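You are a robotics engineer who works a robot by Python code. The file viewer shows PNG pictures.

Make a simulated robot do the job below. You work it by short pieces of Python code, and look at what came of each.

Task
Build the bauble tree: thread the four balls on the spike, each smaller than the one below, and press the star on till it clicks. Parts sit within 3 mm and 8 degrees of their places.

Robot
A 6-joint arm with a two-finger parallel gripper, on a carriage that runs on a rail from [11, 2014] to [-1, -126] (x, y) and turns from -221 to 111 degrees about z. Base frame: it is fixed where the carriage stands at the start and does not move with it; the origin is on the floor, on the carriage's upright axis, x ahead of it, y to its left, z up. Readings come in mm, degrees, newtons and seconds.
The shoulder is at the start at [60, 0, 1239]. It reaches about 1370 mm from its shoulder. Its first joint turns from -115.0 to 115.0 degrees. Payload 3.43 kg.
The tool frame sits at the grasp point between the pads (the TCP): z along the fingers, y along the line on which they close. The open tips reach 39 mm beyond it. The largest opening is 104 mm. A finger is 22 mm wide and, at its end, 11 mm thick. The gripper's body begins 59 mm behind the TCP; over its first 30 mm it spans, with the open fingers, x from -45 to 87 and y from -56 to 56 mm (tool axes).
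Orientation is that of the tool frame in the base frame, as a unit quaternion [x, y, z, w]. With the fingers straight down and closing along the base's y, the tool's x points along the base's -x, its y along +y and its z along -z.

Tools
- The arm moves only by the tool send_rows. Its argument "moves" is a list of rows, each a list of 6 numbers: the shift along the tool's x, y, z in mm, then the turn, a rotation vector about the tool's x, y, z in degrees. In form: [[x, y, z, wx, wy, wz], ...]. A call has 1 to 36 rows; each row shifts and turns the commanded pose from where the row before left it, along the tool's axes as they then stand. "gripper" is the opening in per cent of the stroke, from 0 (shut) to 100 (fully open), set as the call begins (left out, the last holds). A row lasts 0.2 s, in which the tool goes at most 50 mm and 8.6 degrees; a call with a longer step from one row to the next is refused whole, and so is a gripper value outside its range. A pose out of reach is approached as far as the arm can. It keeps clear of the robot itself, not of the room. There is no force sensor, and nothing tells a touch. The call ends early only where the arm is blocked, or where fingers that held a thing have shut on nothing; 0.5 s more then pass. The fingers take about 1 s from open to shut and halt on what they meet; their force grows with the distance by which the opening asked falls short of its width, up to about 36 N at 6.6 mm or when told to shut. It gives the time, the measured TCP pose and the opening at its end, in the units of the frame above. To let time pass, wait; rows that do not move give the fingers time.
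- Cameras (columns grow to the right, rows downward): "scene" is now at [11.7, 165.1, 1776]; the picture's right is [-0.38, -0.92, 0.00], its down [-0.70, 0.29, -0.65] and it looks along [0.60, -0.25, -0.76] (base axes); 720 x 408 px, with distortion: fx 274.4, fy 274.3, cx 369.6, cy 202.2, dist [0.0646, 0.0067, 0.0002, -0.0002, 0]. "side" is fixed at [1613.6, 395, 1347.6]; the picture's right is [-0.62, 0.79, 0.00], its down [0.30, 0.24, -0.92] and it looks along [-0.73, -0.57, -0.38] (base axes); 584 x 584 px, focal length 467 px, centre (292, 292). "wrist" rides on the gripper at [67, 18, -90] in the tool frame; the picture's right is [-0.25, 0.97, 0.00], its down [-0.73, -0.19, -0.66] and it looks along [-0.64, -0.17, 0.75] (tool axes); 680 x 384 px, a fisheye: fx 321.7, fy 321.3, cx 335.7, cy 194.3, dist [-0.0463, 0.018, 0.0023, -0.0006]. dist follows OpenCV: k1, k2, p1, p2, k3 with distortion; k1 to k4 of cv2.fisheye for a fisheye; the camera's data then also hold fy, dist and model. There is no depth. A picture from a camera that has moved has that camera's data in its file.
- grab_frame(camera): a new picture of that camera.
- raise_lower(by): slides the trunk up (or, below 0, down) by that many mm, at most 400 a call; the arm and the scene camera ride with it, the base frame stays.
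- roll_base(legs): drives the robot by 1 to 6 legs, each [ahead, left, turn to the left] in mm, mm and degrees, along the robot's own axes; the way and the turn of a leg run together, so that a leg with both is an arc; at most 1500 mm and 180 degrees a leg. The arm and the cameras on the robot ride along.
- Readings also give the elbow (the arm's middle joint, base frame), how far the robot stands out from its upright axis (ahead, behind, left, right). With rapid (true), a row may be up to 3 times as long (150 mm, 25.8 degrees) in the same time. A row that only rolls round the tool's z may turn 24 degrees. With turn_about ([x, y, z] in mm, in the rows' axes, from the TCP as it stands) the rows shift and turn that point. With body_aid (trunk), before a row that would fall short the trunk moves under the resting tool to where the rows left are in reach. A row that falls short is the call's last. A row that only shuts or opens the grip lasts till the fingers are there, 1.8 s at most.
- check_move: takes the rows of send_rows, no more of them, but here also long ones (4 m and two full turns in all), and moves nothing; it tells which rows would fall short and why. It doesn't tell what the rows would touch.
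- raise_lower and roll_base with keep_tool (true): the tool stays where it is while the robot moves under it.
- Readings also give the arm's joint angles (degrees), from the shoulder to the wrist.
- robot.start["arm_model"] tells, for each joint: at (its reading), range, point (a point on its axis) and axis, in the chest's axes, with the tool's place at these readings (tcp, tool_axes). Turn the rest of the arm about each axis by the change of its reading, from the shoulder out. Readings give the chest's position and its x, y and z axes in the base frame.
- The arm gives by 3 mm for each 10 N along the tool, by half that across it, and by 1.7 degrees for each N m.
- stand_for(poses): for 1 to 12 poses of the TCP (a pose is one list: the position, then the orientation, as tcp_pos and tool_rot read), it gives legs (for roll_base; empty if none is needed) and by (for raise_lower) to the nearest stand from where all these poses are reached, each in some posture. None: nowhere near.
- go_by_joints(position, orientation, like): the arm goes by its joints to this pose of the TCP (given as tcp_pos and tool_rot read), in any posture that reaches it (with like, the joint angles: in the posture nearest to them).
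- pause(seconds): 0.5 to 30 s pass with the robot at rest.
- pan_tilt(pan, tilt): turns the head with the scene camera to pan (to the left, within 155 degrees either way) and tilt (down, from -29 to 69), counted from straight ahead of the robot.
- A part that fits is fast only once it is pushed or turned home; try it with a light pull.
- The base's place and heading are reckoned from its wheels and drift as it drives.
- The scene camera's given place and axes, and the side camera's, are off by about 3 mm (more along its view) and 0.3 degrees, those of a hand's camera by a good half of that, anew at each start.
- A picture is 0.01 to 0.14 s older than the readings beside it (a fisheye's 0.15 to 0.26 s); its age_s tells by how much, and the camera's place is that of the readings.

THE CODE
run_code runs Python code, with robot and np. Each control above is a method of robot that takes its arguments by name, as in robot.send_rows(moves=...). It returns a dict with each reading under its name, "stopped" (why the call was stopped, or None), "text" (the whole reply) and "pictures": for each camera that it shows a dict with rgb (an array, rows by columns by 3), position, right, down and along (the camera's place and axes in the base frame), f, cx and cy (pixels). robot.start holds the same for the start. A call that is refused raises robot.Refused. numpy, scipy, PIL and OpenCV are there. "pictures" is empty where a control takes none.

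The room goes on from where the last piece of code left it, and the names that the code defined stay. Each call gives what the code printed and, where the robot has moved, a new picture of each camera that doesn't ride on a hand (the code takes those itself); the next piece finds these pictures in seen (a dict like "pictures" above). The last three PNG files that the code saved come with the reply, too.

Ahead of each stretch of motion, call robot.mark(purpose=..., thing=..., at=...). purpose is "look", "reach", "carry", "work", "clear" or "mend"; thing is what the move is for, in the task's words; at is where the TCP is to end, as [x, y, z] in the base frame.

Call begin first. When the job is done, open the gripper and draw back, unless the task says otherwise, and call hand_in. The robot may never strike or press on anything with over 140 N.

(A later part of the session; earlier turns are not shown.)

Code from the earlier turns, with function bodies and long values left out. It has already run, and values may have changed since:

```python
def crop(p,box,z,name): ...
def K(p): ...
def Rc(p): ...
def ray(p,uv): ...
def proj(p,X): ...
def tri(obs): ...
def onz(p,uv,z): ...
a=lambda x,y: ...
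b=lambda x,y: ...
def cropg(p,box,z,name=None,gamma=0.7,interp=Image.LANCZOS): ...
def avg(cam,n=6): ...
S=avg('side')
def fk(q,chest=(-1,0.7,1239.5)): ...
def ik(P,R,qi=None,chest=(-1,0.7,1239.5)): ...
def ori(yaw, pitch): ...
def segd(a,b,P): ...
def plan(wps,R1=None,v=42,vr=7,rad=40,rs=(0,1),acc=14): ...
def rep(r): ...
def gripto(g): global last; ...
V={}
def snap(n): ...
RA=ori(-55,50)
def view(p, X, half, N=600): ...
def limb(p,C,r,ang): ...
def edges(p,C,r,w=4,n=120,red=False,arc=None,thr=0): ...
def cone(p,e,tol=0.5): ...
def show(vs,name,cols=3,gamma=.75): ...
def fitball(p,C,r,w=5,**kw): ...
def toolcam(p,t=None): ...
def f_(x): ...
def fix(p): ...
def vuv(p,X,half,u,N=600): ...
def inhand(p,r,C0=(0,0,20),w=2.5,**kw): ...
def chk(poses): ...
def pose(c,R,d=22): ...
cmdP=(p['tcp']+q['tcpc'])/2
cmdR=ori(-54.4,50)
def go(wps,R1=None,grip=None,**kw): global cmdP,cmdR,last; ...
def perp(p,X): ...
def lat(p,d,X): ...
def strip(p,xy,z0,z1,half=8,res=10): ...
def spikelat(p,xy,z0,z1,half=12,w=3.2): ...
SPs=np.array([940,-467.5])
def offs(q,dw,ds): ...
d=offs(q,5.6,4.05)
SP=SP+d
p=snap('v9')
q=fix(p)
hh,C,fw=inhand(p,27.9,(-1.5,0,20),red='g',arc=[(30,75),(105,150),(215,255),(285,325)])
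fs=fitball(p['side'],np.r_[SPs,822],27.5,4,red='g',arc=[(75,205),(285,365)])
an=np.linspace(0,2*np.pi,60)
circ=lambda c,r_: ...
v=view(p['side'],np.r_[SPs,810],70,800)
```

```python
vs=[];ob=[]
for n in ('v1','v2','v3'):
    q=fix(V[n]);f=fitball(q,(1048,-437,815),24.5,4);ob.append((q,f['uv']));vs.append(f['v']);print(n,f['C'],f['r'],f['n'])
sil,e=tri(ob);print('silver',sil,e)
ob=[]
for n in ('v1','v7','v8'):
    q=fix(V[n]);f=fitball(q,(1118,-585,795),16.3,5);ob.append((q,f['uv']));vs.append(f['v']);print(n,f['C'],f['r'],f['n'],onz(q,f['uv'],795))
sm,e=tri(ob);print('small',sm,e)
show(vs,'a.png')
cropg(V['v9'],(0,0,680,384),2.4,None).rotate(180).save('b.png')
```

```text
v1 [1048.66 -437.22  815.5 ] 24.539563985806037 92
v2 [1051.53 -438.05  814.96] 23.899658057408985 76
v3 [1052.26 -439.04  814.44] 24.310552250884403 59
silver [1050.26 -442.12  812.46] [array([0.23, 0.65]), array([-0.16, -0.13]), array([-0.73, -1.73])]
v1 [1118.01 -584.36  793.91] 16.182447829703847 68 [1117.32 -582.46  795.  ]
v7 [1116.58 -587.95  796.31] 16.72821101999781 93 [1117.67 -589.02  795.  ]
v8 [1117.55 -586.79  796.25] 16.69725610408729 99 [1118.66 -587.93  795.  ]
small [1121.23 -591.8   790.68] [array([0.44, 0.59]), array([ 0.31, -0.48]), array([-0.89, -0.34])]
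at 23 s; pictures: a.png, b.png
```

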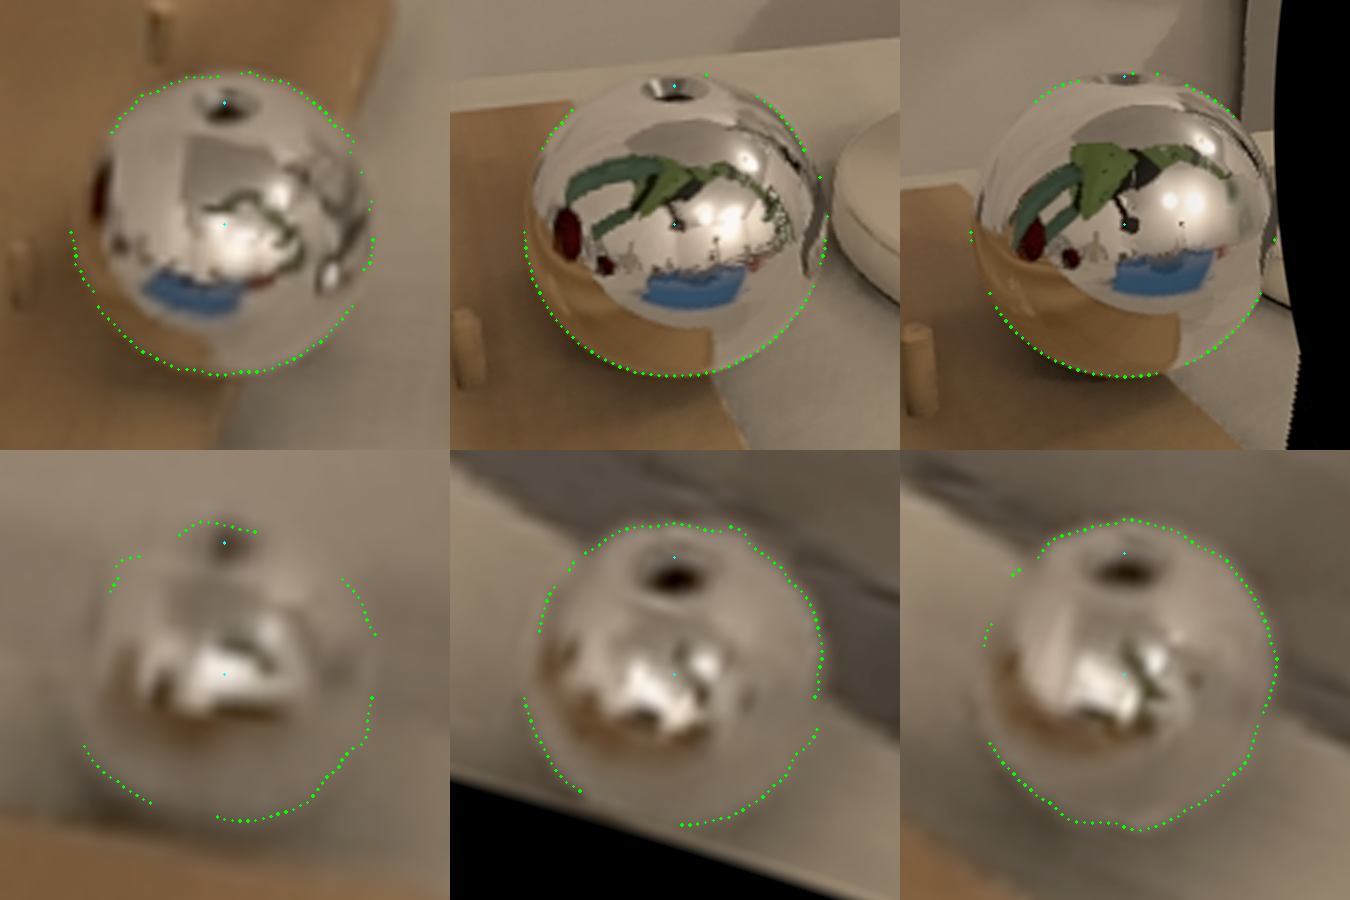

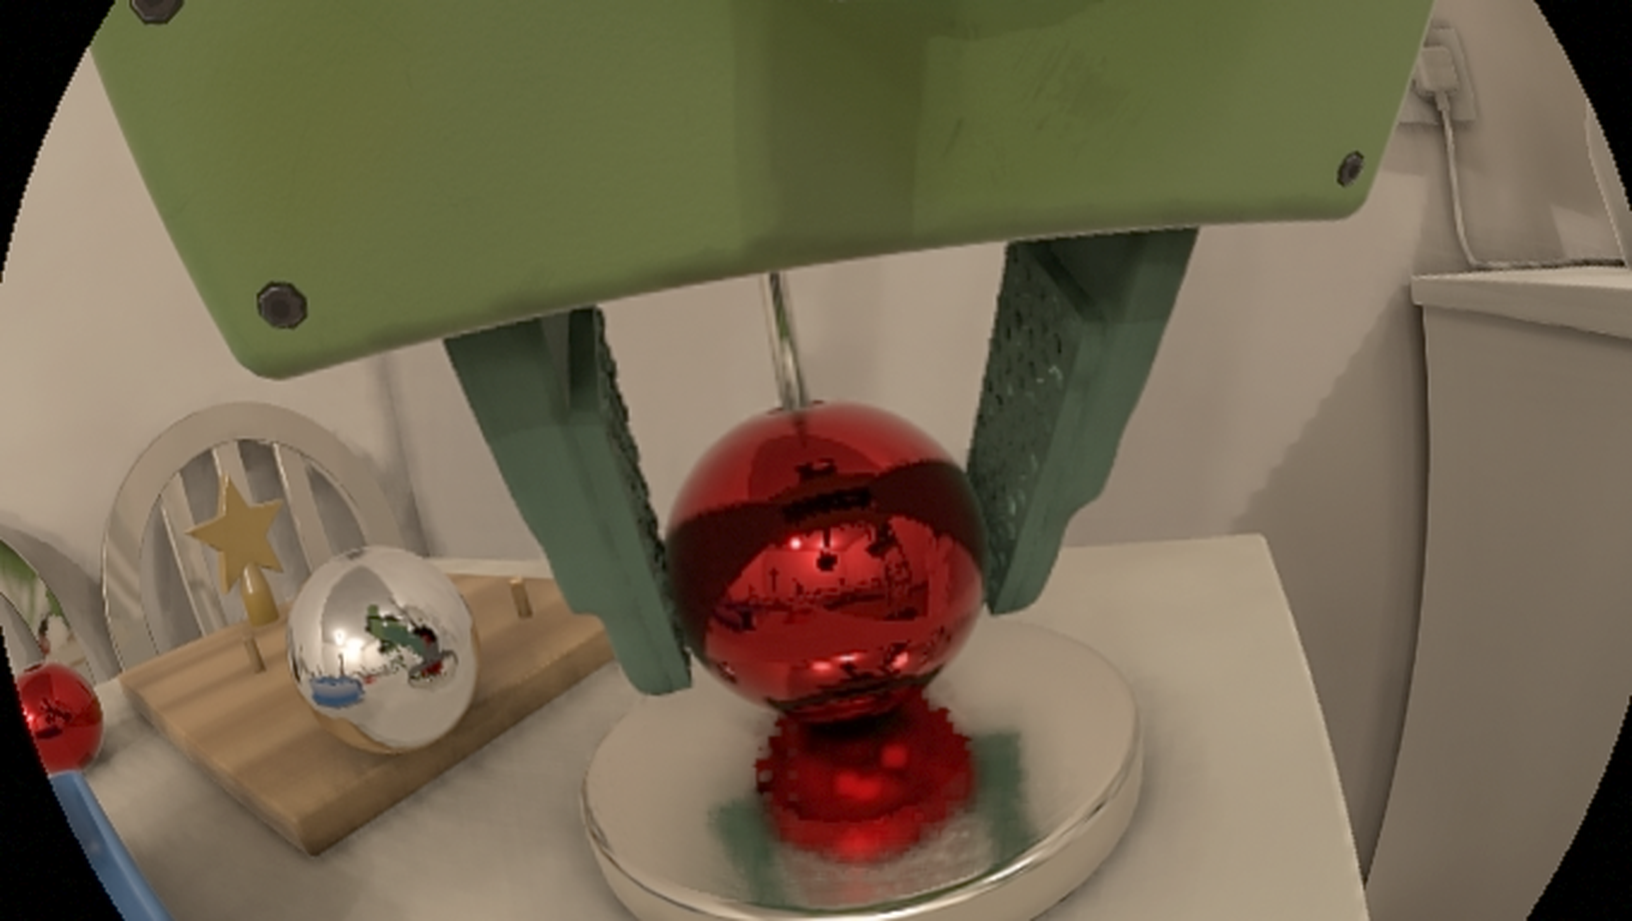

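```python
Tct=np.array([67.5,18.2,-90])
ob=[]
for n in ('v1','v2','v3','v9'):
    q=fix(V[n]);f=fitball(q,(1049,-439,815),24.5,4);ob.append((q,f['uv']));print(n,f['C'],f['r'],f['n'])
sil,e=tri(ob);print('silver',sil,e)
hh,C,fw=inhand(V['v8'],27.35,(-1.5,0,20),red='g',arc=[(30,150),(215,255),(285,325)]);print(hh)
SPc=(V['v8']['cmdP']+RA@hh)[:2]+[.4,-.5];print('spike in commanded frame',SPc,'z off',(V['v8']['cmdP']+RA@hh)[2]-1003.1)
RS=ori(-50,50);sil=np.array([1049,-440,815.])
back=cmdP+[0,0,6]-RA[:,2]*80
robot.mark(purpose='clear',thing='largest ball (red)',at=list(back))
r=go([cmdP+[0,0,6]],grip=70,v=4,acc=4)
robot.mark(purpose='reach',thing='second ball (silver)',at=list(sil-RS[:,2]*26))
r=go([back-RA[:,2]*15,sil-RS[:,2]*135,sil-RS[:,2]*56],RS,v=35,acc=12,rad=35,rs=(.25,.75))
p=snap('v10');q=fix(p);print(q['tcpc']-cmdP)
hh,C,fw=inhand(p,24.7,(0,0,56),w=4);print(hh,C,fw['n'],fw['r'])
print(tri([(q,fw['uv']),ob[-1]]))
cropg(p,(0,0,680,384),2.4,None).rotate(180).save('a.png')
show([fw['v'],view(p['side'],sil+[-20,0,20],80,450)],'b.png')
```

```text
v1 [1048.27 -439.08  814.84] 24.64854719861177 90
v2 [1050.68 -439.4   814.83] 24.016874143342903 76
v3 [1051.45 -440.08  814.5 ] 24.36949857603389 61
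v9 [1047.38 -442.8   816.01] 24.515977242623183 74
silver [1049.62 -443.    813.42] [array([0.3, 1.2]), array([-0.21,  1.35]), array([-0.72,  0.3 ]), array([ 0.22, -3.6 ])]
[-1.49  0.01 19.97]
spike in commanded frame [ 940.38 -467.12] z off 0.8528055417662017
stopped None t 23.6 tcp [931.7, -454.5, 840.0] meas-cmd [-0.45  1.58 -3.3 ] rot err [ 0.23 -0.17  0.22] w 73.3 q [-0.2, 69.3, 0.0, 96.5, -124.8, 30.3, 162.1] chest [-0.7, -121.8, 1237.8]
stopped None t 26.3 tcp [1026.0, -410.9, 856.5] meas-cmd [ 0.14  1.53 -1.4 ] rot err [0.16 0.06 0.17] w 73.3 q [-3.8, 70.7, 0.0, 85.3, -109.5, 25.2, 143.3] chest [-0.8, -121.7, 1237.9]
[ 1.62  0.98 -1.1 ]
[-0.45 -2.62 56.44] [1049.   -440.98  813.7 ] 88 24.563314398942424
(array([1050.36, -443.72,  813.79]), [array([-0.12,  2.71]), array([ 0.12, -2.42])])
at 26 s; pictures: scene, side, a.png, b.png
```

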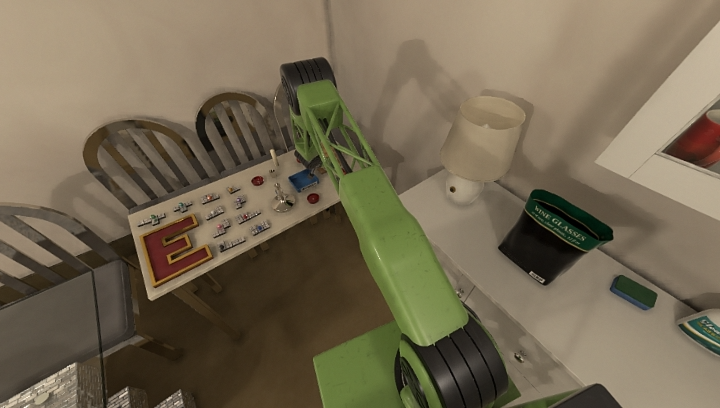

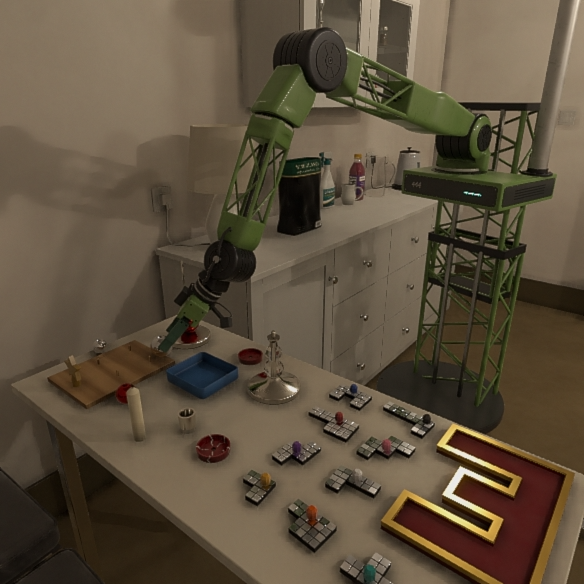

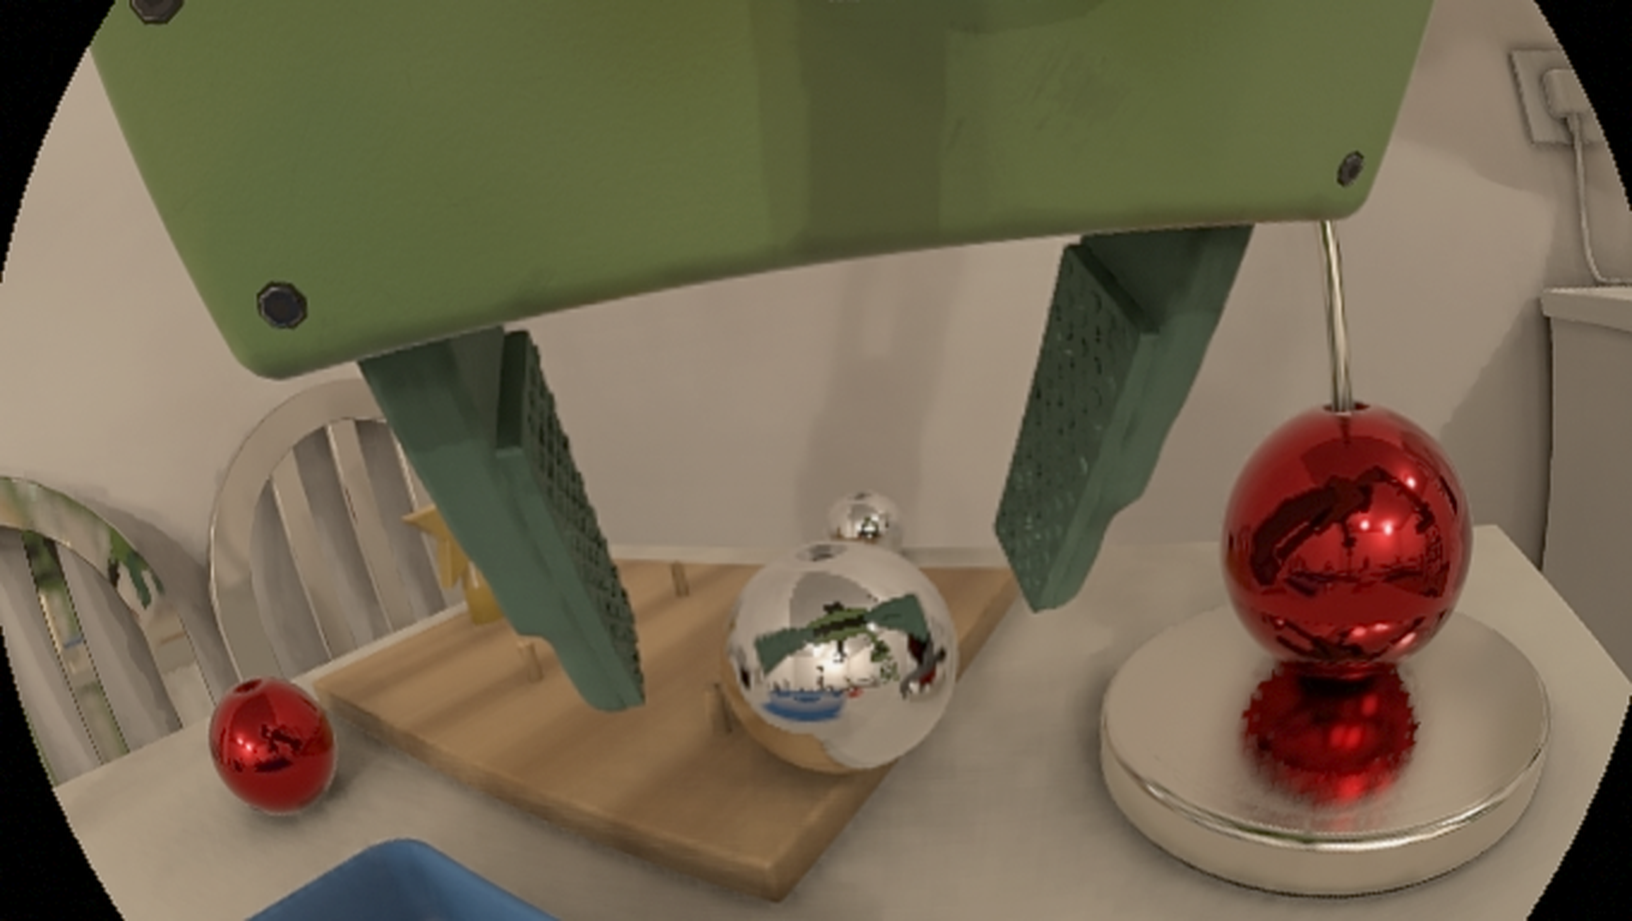

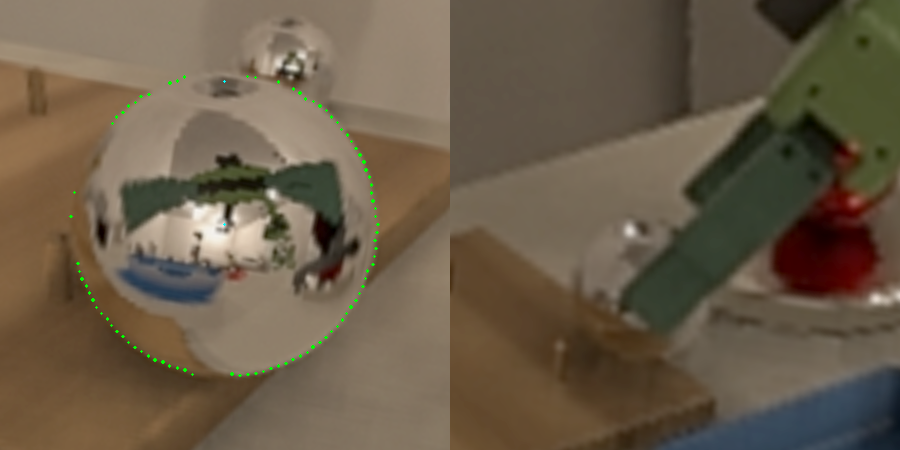

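```python
r=go([cmdP+cmdR@[-.9,-2.7,30.5]],v=20,acc=10,grip=60)
p=snap('v11');q=fix(p);print(q['tcpc']-cmdP)
hh,C,fw=inhand(p,24.8,(0,0,26),w=3);print(hh,C,fw['n'],fw['r'])
show([fw['v'],view(p['side'],sil+[-3,0,0],40,450)],'b.png')
```

```text
stopped None t 27.2 tcp [1036.0, -427.9, 832.7] meas-cmd [-0.84  1.81 -2.41] rot err [0.18 0.09 0.21] w 62.0 q [-2.9, 73.0, 0.0, 82.1, -108.7, 24.5, 141.5] chest [-1.0, -121.6, 1238.0]
[-0.78  1.71 -0.48]
[ 0.04  1.13 30.08] [1049.3  -442.    811.51] 73 24.201155461487147
at 27 s; pictures: scene, side, b.png
```

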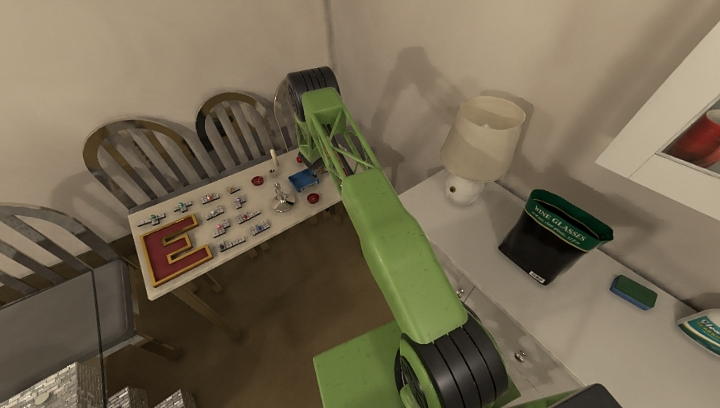

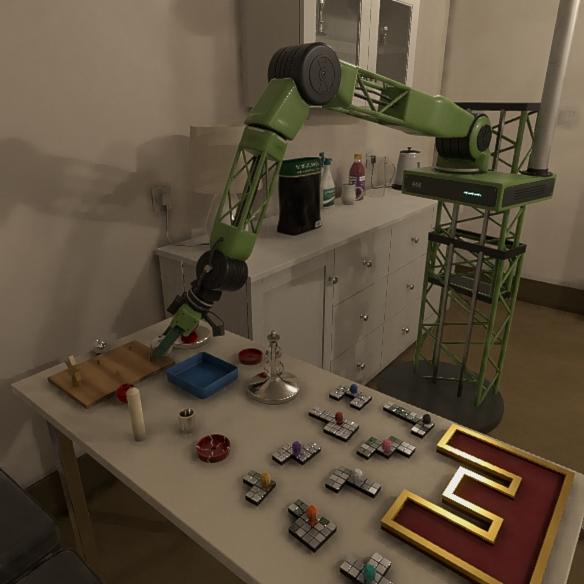

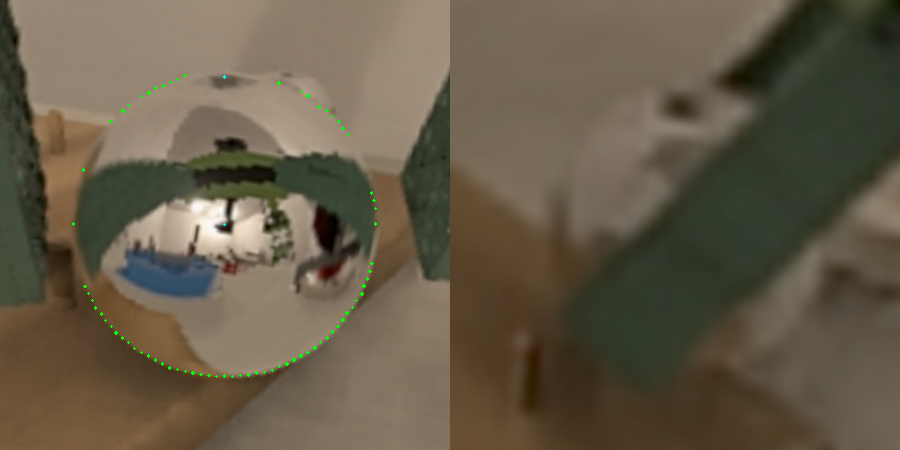

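```python
r=go([cmdP+cmdR@[.8,1.3,2]],v=20,acc=20)
p=snap('v12');hh,C,fw=inhand(p,24.3,(0,0,26),w=3);print(hh,C,fw['n'],fw['r']);f0=fw
if abs(hh[1])<0.9:
    r=gripto(41.5)
    p=snap('v13');hh,C,fw=inhand(p,24.3,(0,0,26),w=3,arc=[(30,150),(215,325)]);print(hh,C,fw['n'],fw['r'])
show([f0['v'],fw['v'],view(p['side'],sil+[-3,0,0],40,450)],'b.png')
```

```text
stopped None t 27.9 tcp [1038.9, -429.6, 832.8] meas-cmd [ 0.63 -0.21 -0.27] rot err [0.16 0.06 0.17] w 62.0 q [-2.9, 73.2, 0.0, 81.7, -108.3, 24.5, 141.0] chest [-0.9, -121.8, 1237.9]
[ 0.64  0.51 23.24] [1049.54 -440.19  815.06] 88 24.80365088082158
stopped None t 28.9 tcp [1038.8, -429.5, 832.6] meas-cmd [ 0.53 -0.11 -0.47] rot err [0.16 0.06 0.17] w 48.6 q [-2.9, 73.2, 0.0, 81.7, -108.3, 24.5, 141.0] chest [-0.9, -121.7, 1237.9]
[ 1.13 -0.38 22.17] [1048.08 -439.85  815.45] 57 24.99818812261054
at 29 s; pictures: scene, side, b.png
```

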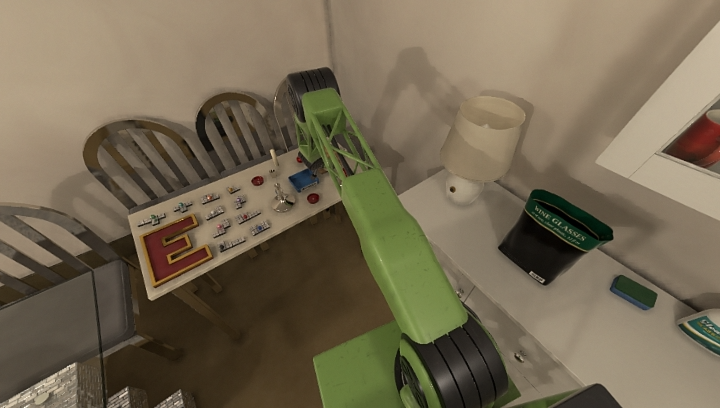

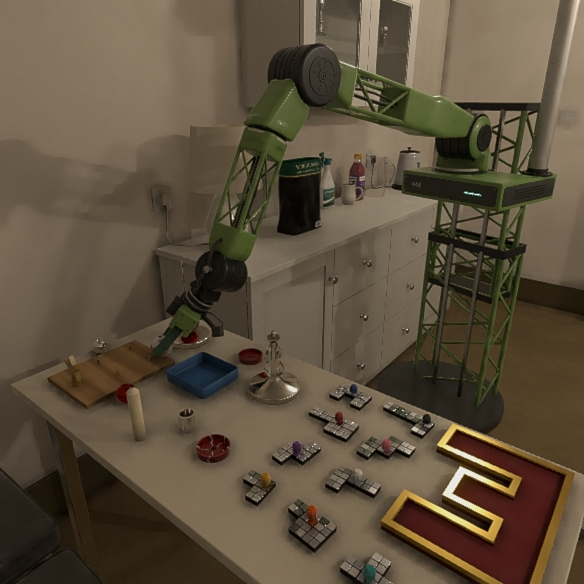

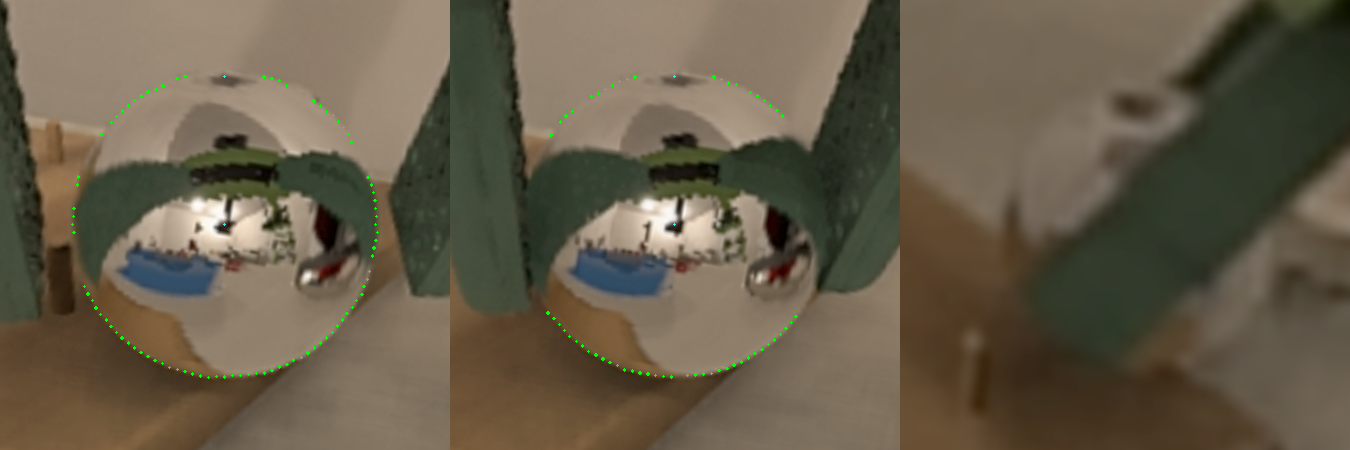

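```python
h=np.array([0,-.4,24.])
robot.mark(purpose='carry',thing='second ball (silver)',at=list(np.r_[SPc,878]-RA@h))
T=np.r_[SPc,1021]-RA@h
r=go([np.r_[cmdP[:2],T[2]+26],T+[0,0,20],T],RA,rad=[70,30],acc=12,rs=(.2,.8))
p=snap('v14');q=fix(p);print(q['tcpc']-cmdP)
hh,C,fw=inhand(p,24.7,h,w=2.5,arc=[(30,150),(215,255),(285,325)]);print(hh,fw['n'])
print('wrist ball',lat(q,fw['d'],SP),'spike',spikelat(q,SP,972,985))
print('side spike',spikelat(p['side'],SPs,950,985,w=4.5))
v=view(p['side'],np.r_[SPs,1013],45,800);v['ov']=[(limb(S,np.r_[SPs,1020],24.7+0*an,an),'lime')]
v0=view(V['v8']['side'],np.r_[SPs,996],45,800);v0['ov']=[(limb(S,np.r_[SPs,1003],28+0*an,an),'lime')]
show([view(q,np.r_[SP,1013],45,800),v],'b.png')
```

```text
stopped None t 31.7 tcp [932.0, -455.7, 1039.5] meas-cmd [ 0.14 -1.45  0.11] rot err [ 0.01  0.02 -0.04] w 48.6 q [-0.2, 54.4, 0.0, 101.1, -106.7, 25.8, 141.7] chest [-0.9, -121.8, 1238.0]
[ 1.29 -2.5   1.01]
[-0.29 -0.54 24.26] 43
wrist ball 0.17449054897412408 spike 0.2
side spike 0.3
at 32 s; pictures: scene, side, b.png
```

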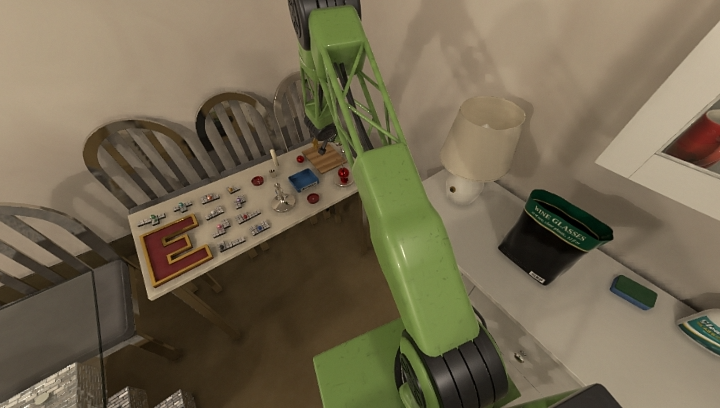

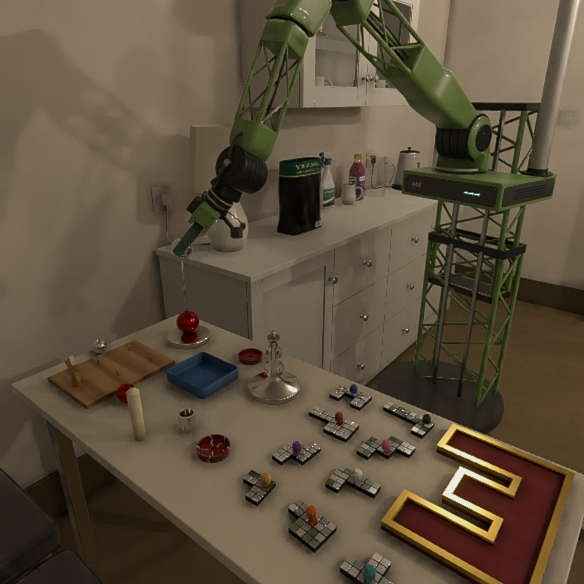

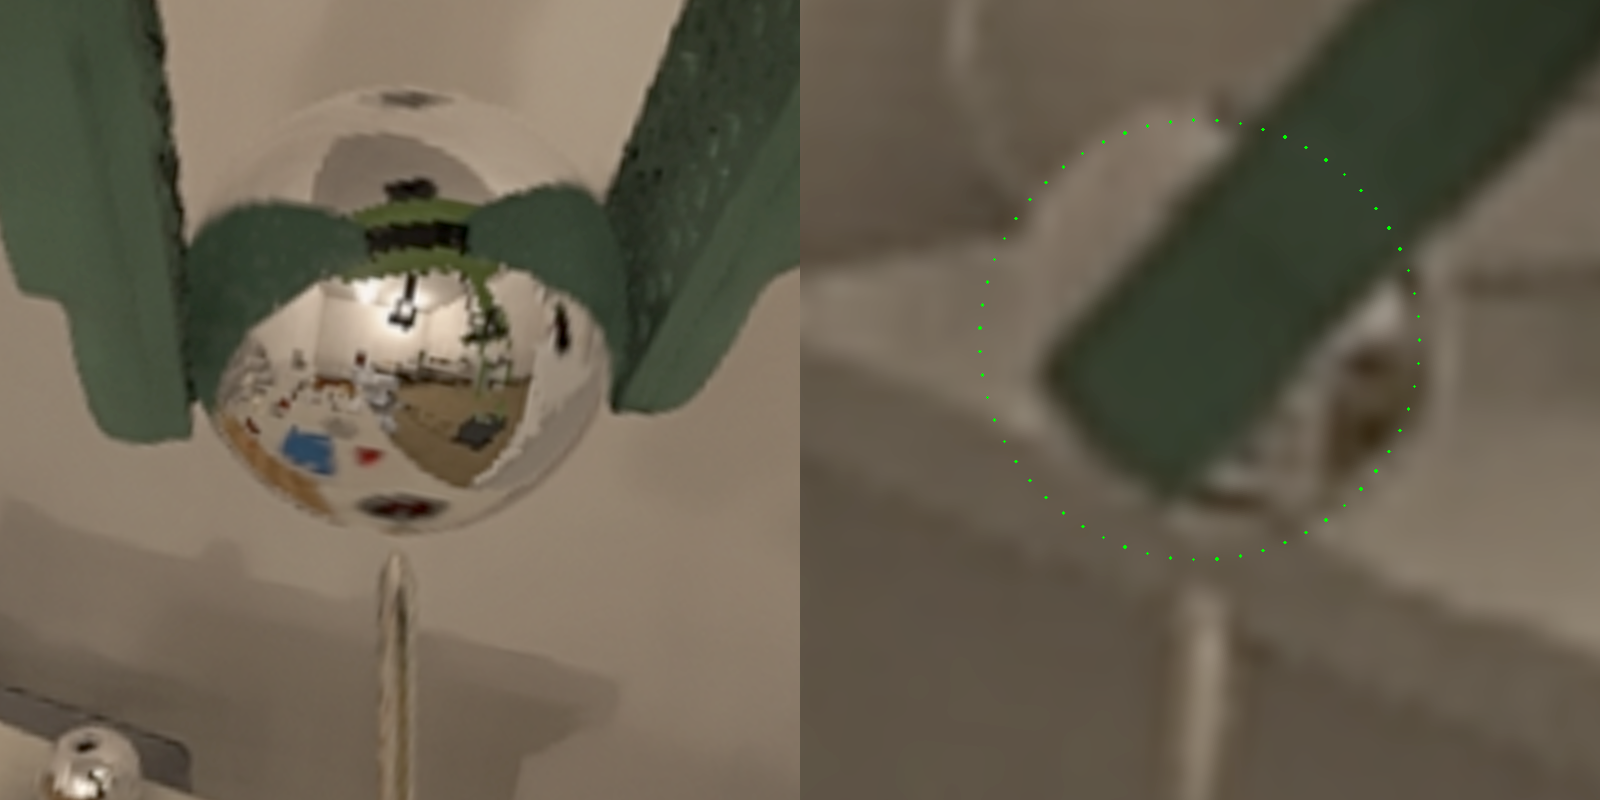

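```python
def diffp(p,bg):
    d=dict(p);A=p['rgb'].astype(float);Bg=bg['rgb'].astype(float);k=np.median(A[200:300,100:150])/np.median(Bg[200:300,100:150])
    d['rgb']=np.clip(128+3*(A-Bg*k),0,255).astype(np.uint8);return d
dp=diffp(p['side'],S)
ns=np.r_[perp(S,SPs)[0],0]
C=np.r_[SPs,1022.3]+ns*2.3
vs=[]
for im in (p['side'],dp):
    v=view(im,np.r_[SPs,1018],35,700);v['ov']=[(limb(S,C,24.7+0*an,an),'lime')];vs.append(v)
v=view(q,fw['C'],35,700);v['ov']=fw['v']['ov'];vs.append(v)
v=view(q,fw['C'],7,700);v['ov']=fw['v']['ov'];vs.append(v)
show(vs,'b.png',2,gamma=.9)
```

```text
at 32 s; pictures: b.png
```

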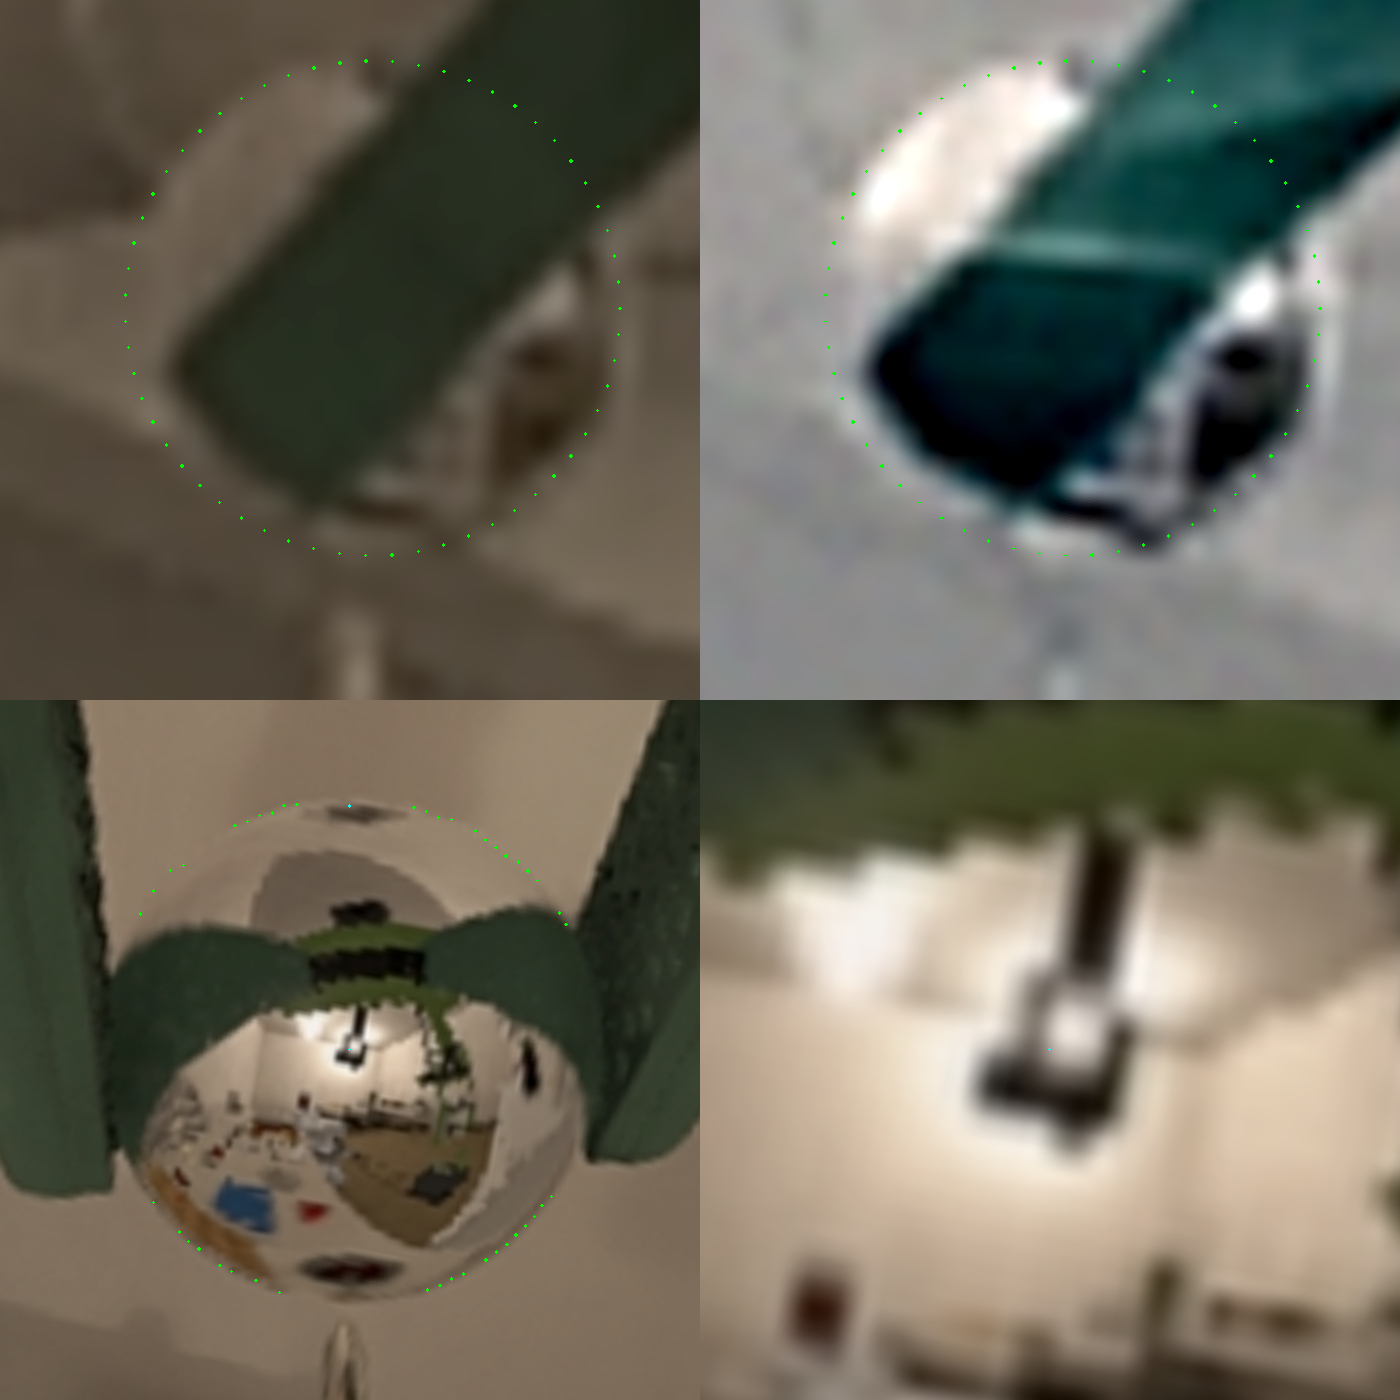

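```python
d=offs(q,-.7,-2.2);print(d);z14=cmdP[2]
r=go([cmdP+np.r_[d,-3],cmdP+np.r_[d,-26]],v=8,acc=4,rad=2)
p=snap('v15');q=fix(p);print(q['tcpc']-cmdP)
hh,C,fw=inhand(p,24.7,h,w=2.5,arc=[(30,150),(215,255),(285,325)]);print(hh,fw['n'])
print('wrist ball',lat(q,fw['d'],SP),'spike',spikelat(q,SP,945,962))
print('side spike',spikelat(p['side'],SPs,920,965,w=4.5),spikelat(S,SPs,920,965,w=4.5))
v=view(p['side'],np.r_[SPs,990],45,800);v['ov']=[(limb(S,np.r_[SPs,996.3],24.7+0*an,an),'lime')]
show([view(q,np.r_[SP,990],45,800),v],'b.png')
```

```text
[ 1.57 -1.57]
stopped None t 33.3 tcp [932.6, -455.4, 1011.4] meas-cmd [-0.83  0.42 -1.99] rot err [-0.04 -0.08 -0.03] w 48.6 q [-0.2, 56.4, 0.0, 100.7, -110.1, 26.4, 145.4] chest [-0.9, -121.8, 1238.0]
[ 0.8  -0.53 -0.77]
[-0.25 -0.5  24.19] 42
wrist ball -0.9244099964679855 spike 0.2
side spike 0.3 0.2
at 33 s; pictures: scene, side, b.png
```

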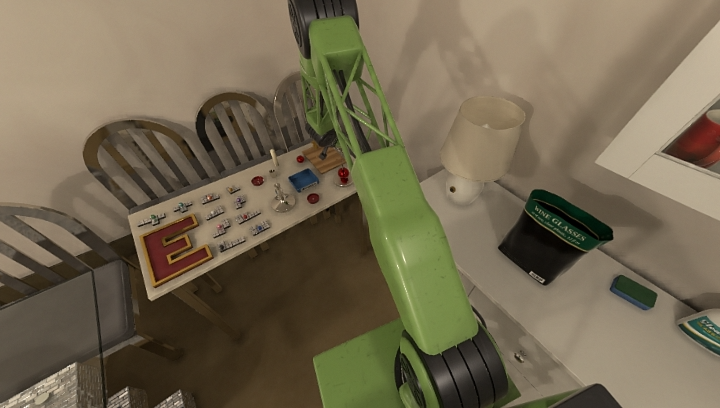

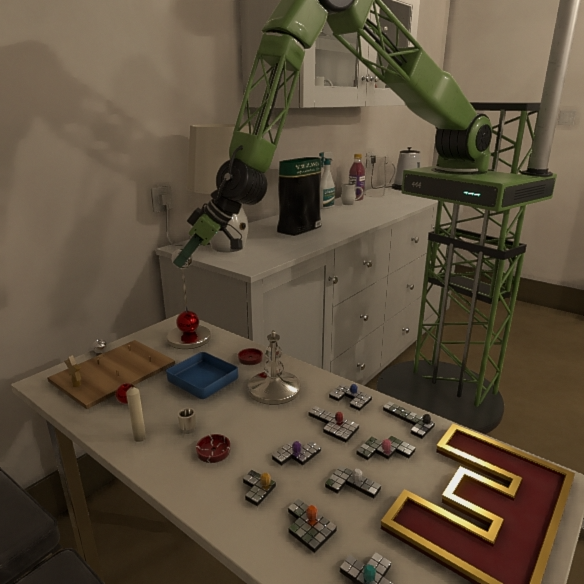

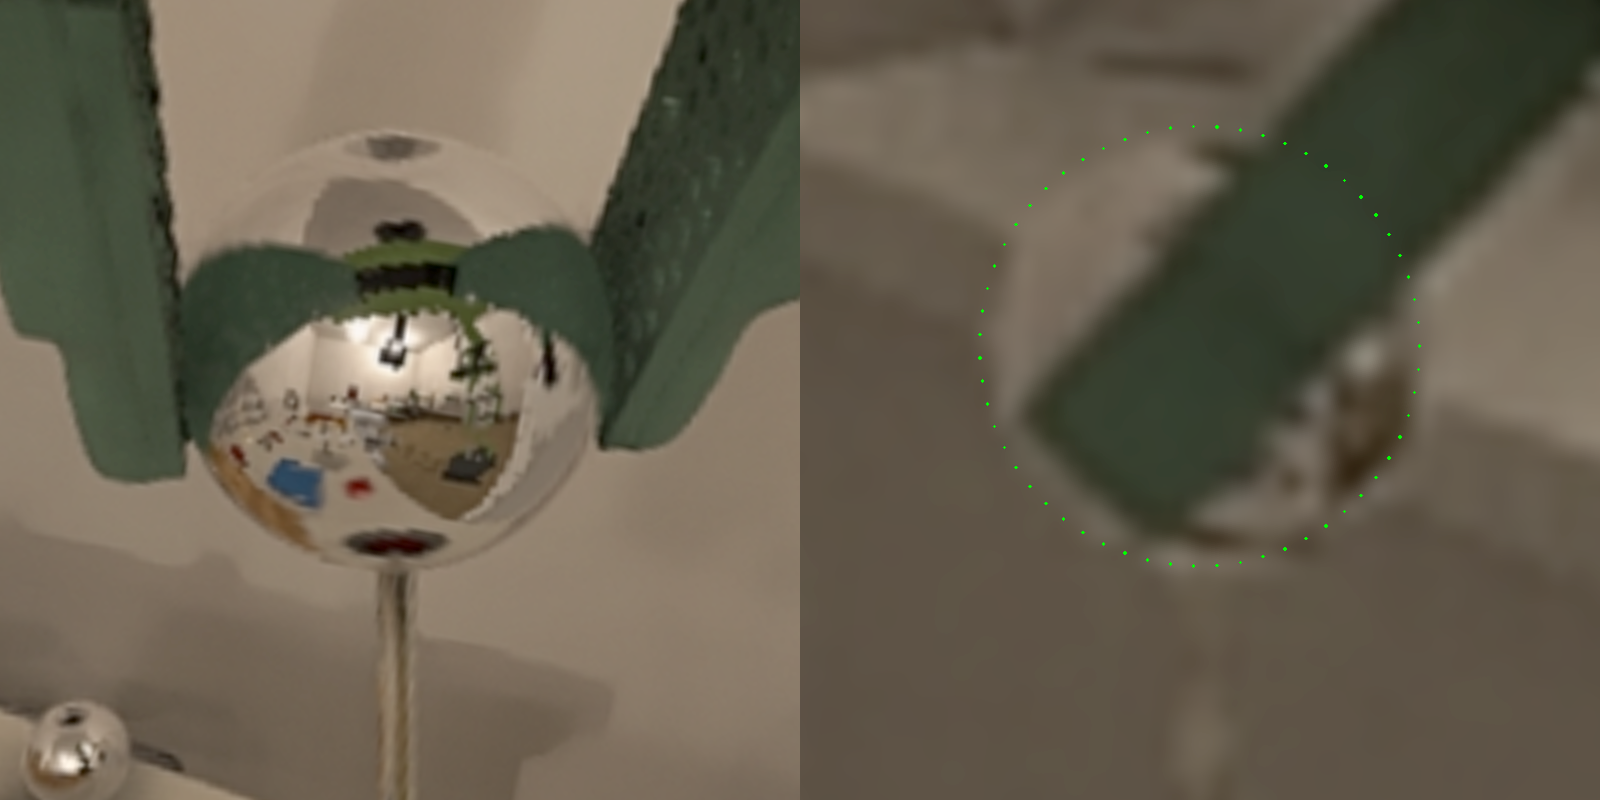

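```python
fwd=np.array([.574,-.819,0])
r=go([cmdP+fwd*1.0+[-.2,-.1,-6],cmdP+fwd*1.0+[-.3,-.4,-116.5]],v=16,acc=5,rad=3)
p=snap('v16');q=fix(p);print(q['tcpc']-cmdP)
hh,C,fw=inhand(p,24.7,h,w=2.5,arc=[(30,75),(105,150),(215,245),(295,325)]);print(hh,fw['n'])
print('wrist ball',lat(q,fw['d'],SP),'spike',spikelat(q,SP,908,922))
print('side spike',spikelat(p['side'],SPs,955,985,w=4.5),spikelat(S,SPs,955,985,w=4.5))
v=view(p['side'],np.r_[SPs,855],65,800);v['ov']=[(limb(S,np.r_[SPs,878],24.7+0*an,an),'lime'),(limb(S,np.r_[SPs,826.4],28+0*an,an),'lime')]
show([view(q,np.r_[SP,865],60,800),v],'b.png')
cropg(p,(0,0,680,384),2.4,None).rotate(180).save('a.png')
ob=[]
for n in ('v10',):
    q_=fix(V[n]);f=fitball(q_,(1196,-360,799),20,5,red='g');ob.append((q_,f['uv']));print(n,f['C'],f['r'],f['n'])
q_=fix(V['v1']);f=fitball(q_,(1196,-360,799),20,5,red='g');ob.append((q_,f['uv']));print(f['C'],f['r'])
q_=fix(V['v3']);f=fitball(q_,(1197,-360,799),20,5,red='g',arc=[(-10,190)]);ob.append((q_,f['uv']));print(f['C'],f['r'])
print(tri(ob))
```

```text
stopped None t 35.8 tcp [934.1, -456.2, 897.4] meas-cmd [0.4  0.84 0.51] rot err [-0.12 -0.08 -0.21] w 48.3 q [-0.2, 65.1, 0.0, 98.0, -120.4, 29.1, 157.1] chest [-1.0, -121.9, 1238.0]
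[ 0.01 -0.72  0.26]
[-0.31 -0.71 24.19] 35
wrist ball 0.32643982646887243 spike 0.8
side spike -0.6 0.4
v10 [1195.69 -361.09  798.75] 20.186491515988013 88
[1197.19 -358.44  798.86] 19.745690156055222
[1197.22 -360.65  799.68] 19.96135879749802
(array([1200.36, -361.61,  796.73]), [array([ 0.3 , -0.56]), array([0.08, 0.96]), array([-0.65, -2.15])])
at 36 s; pictures: scene, side, b.png, a.png
```

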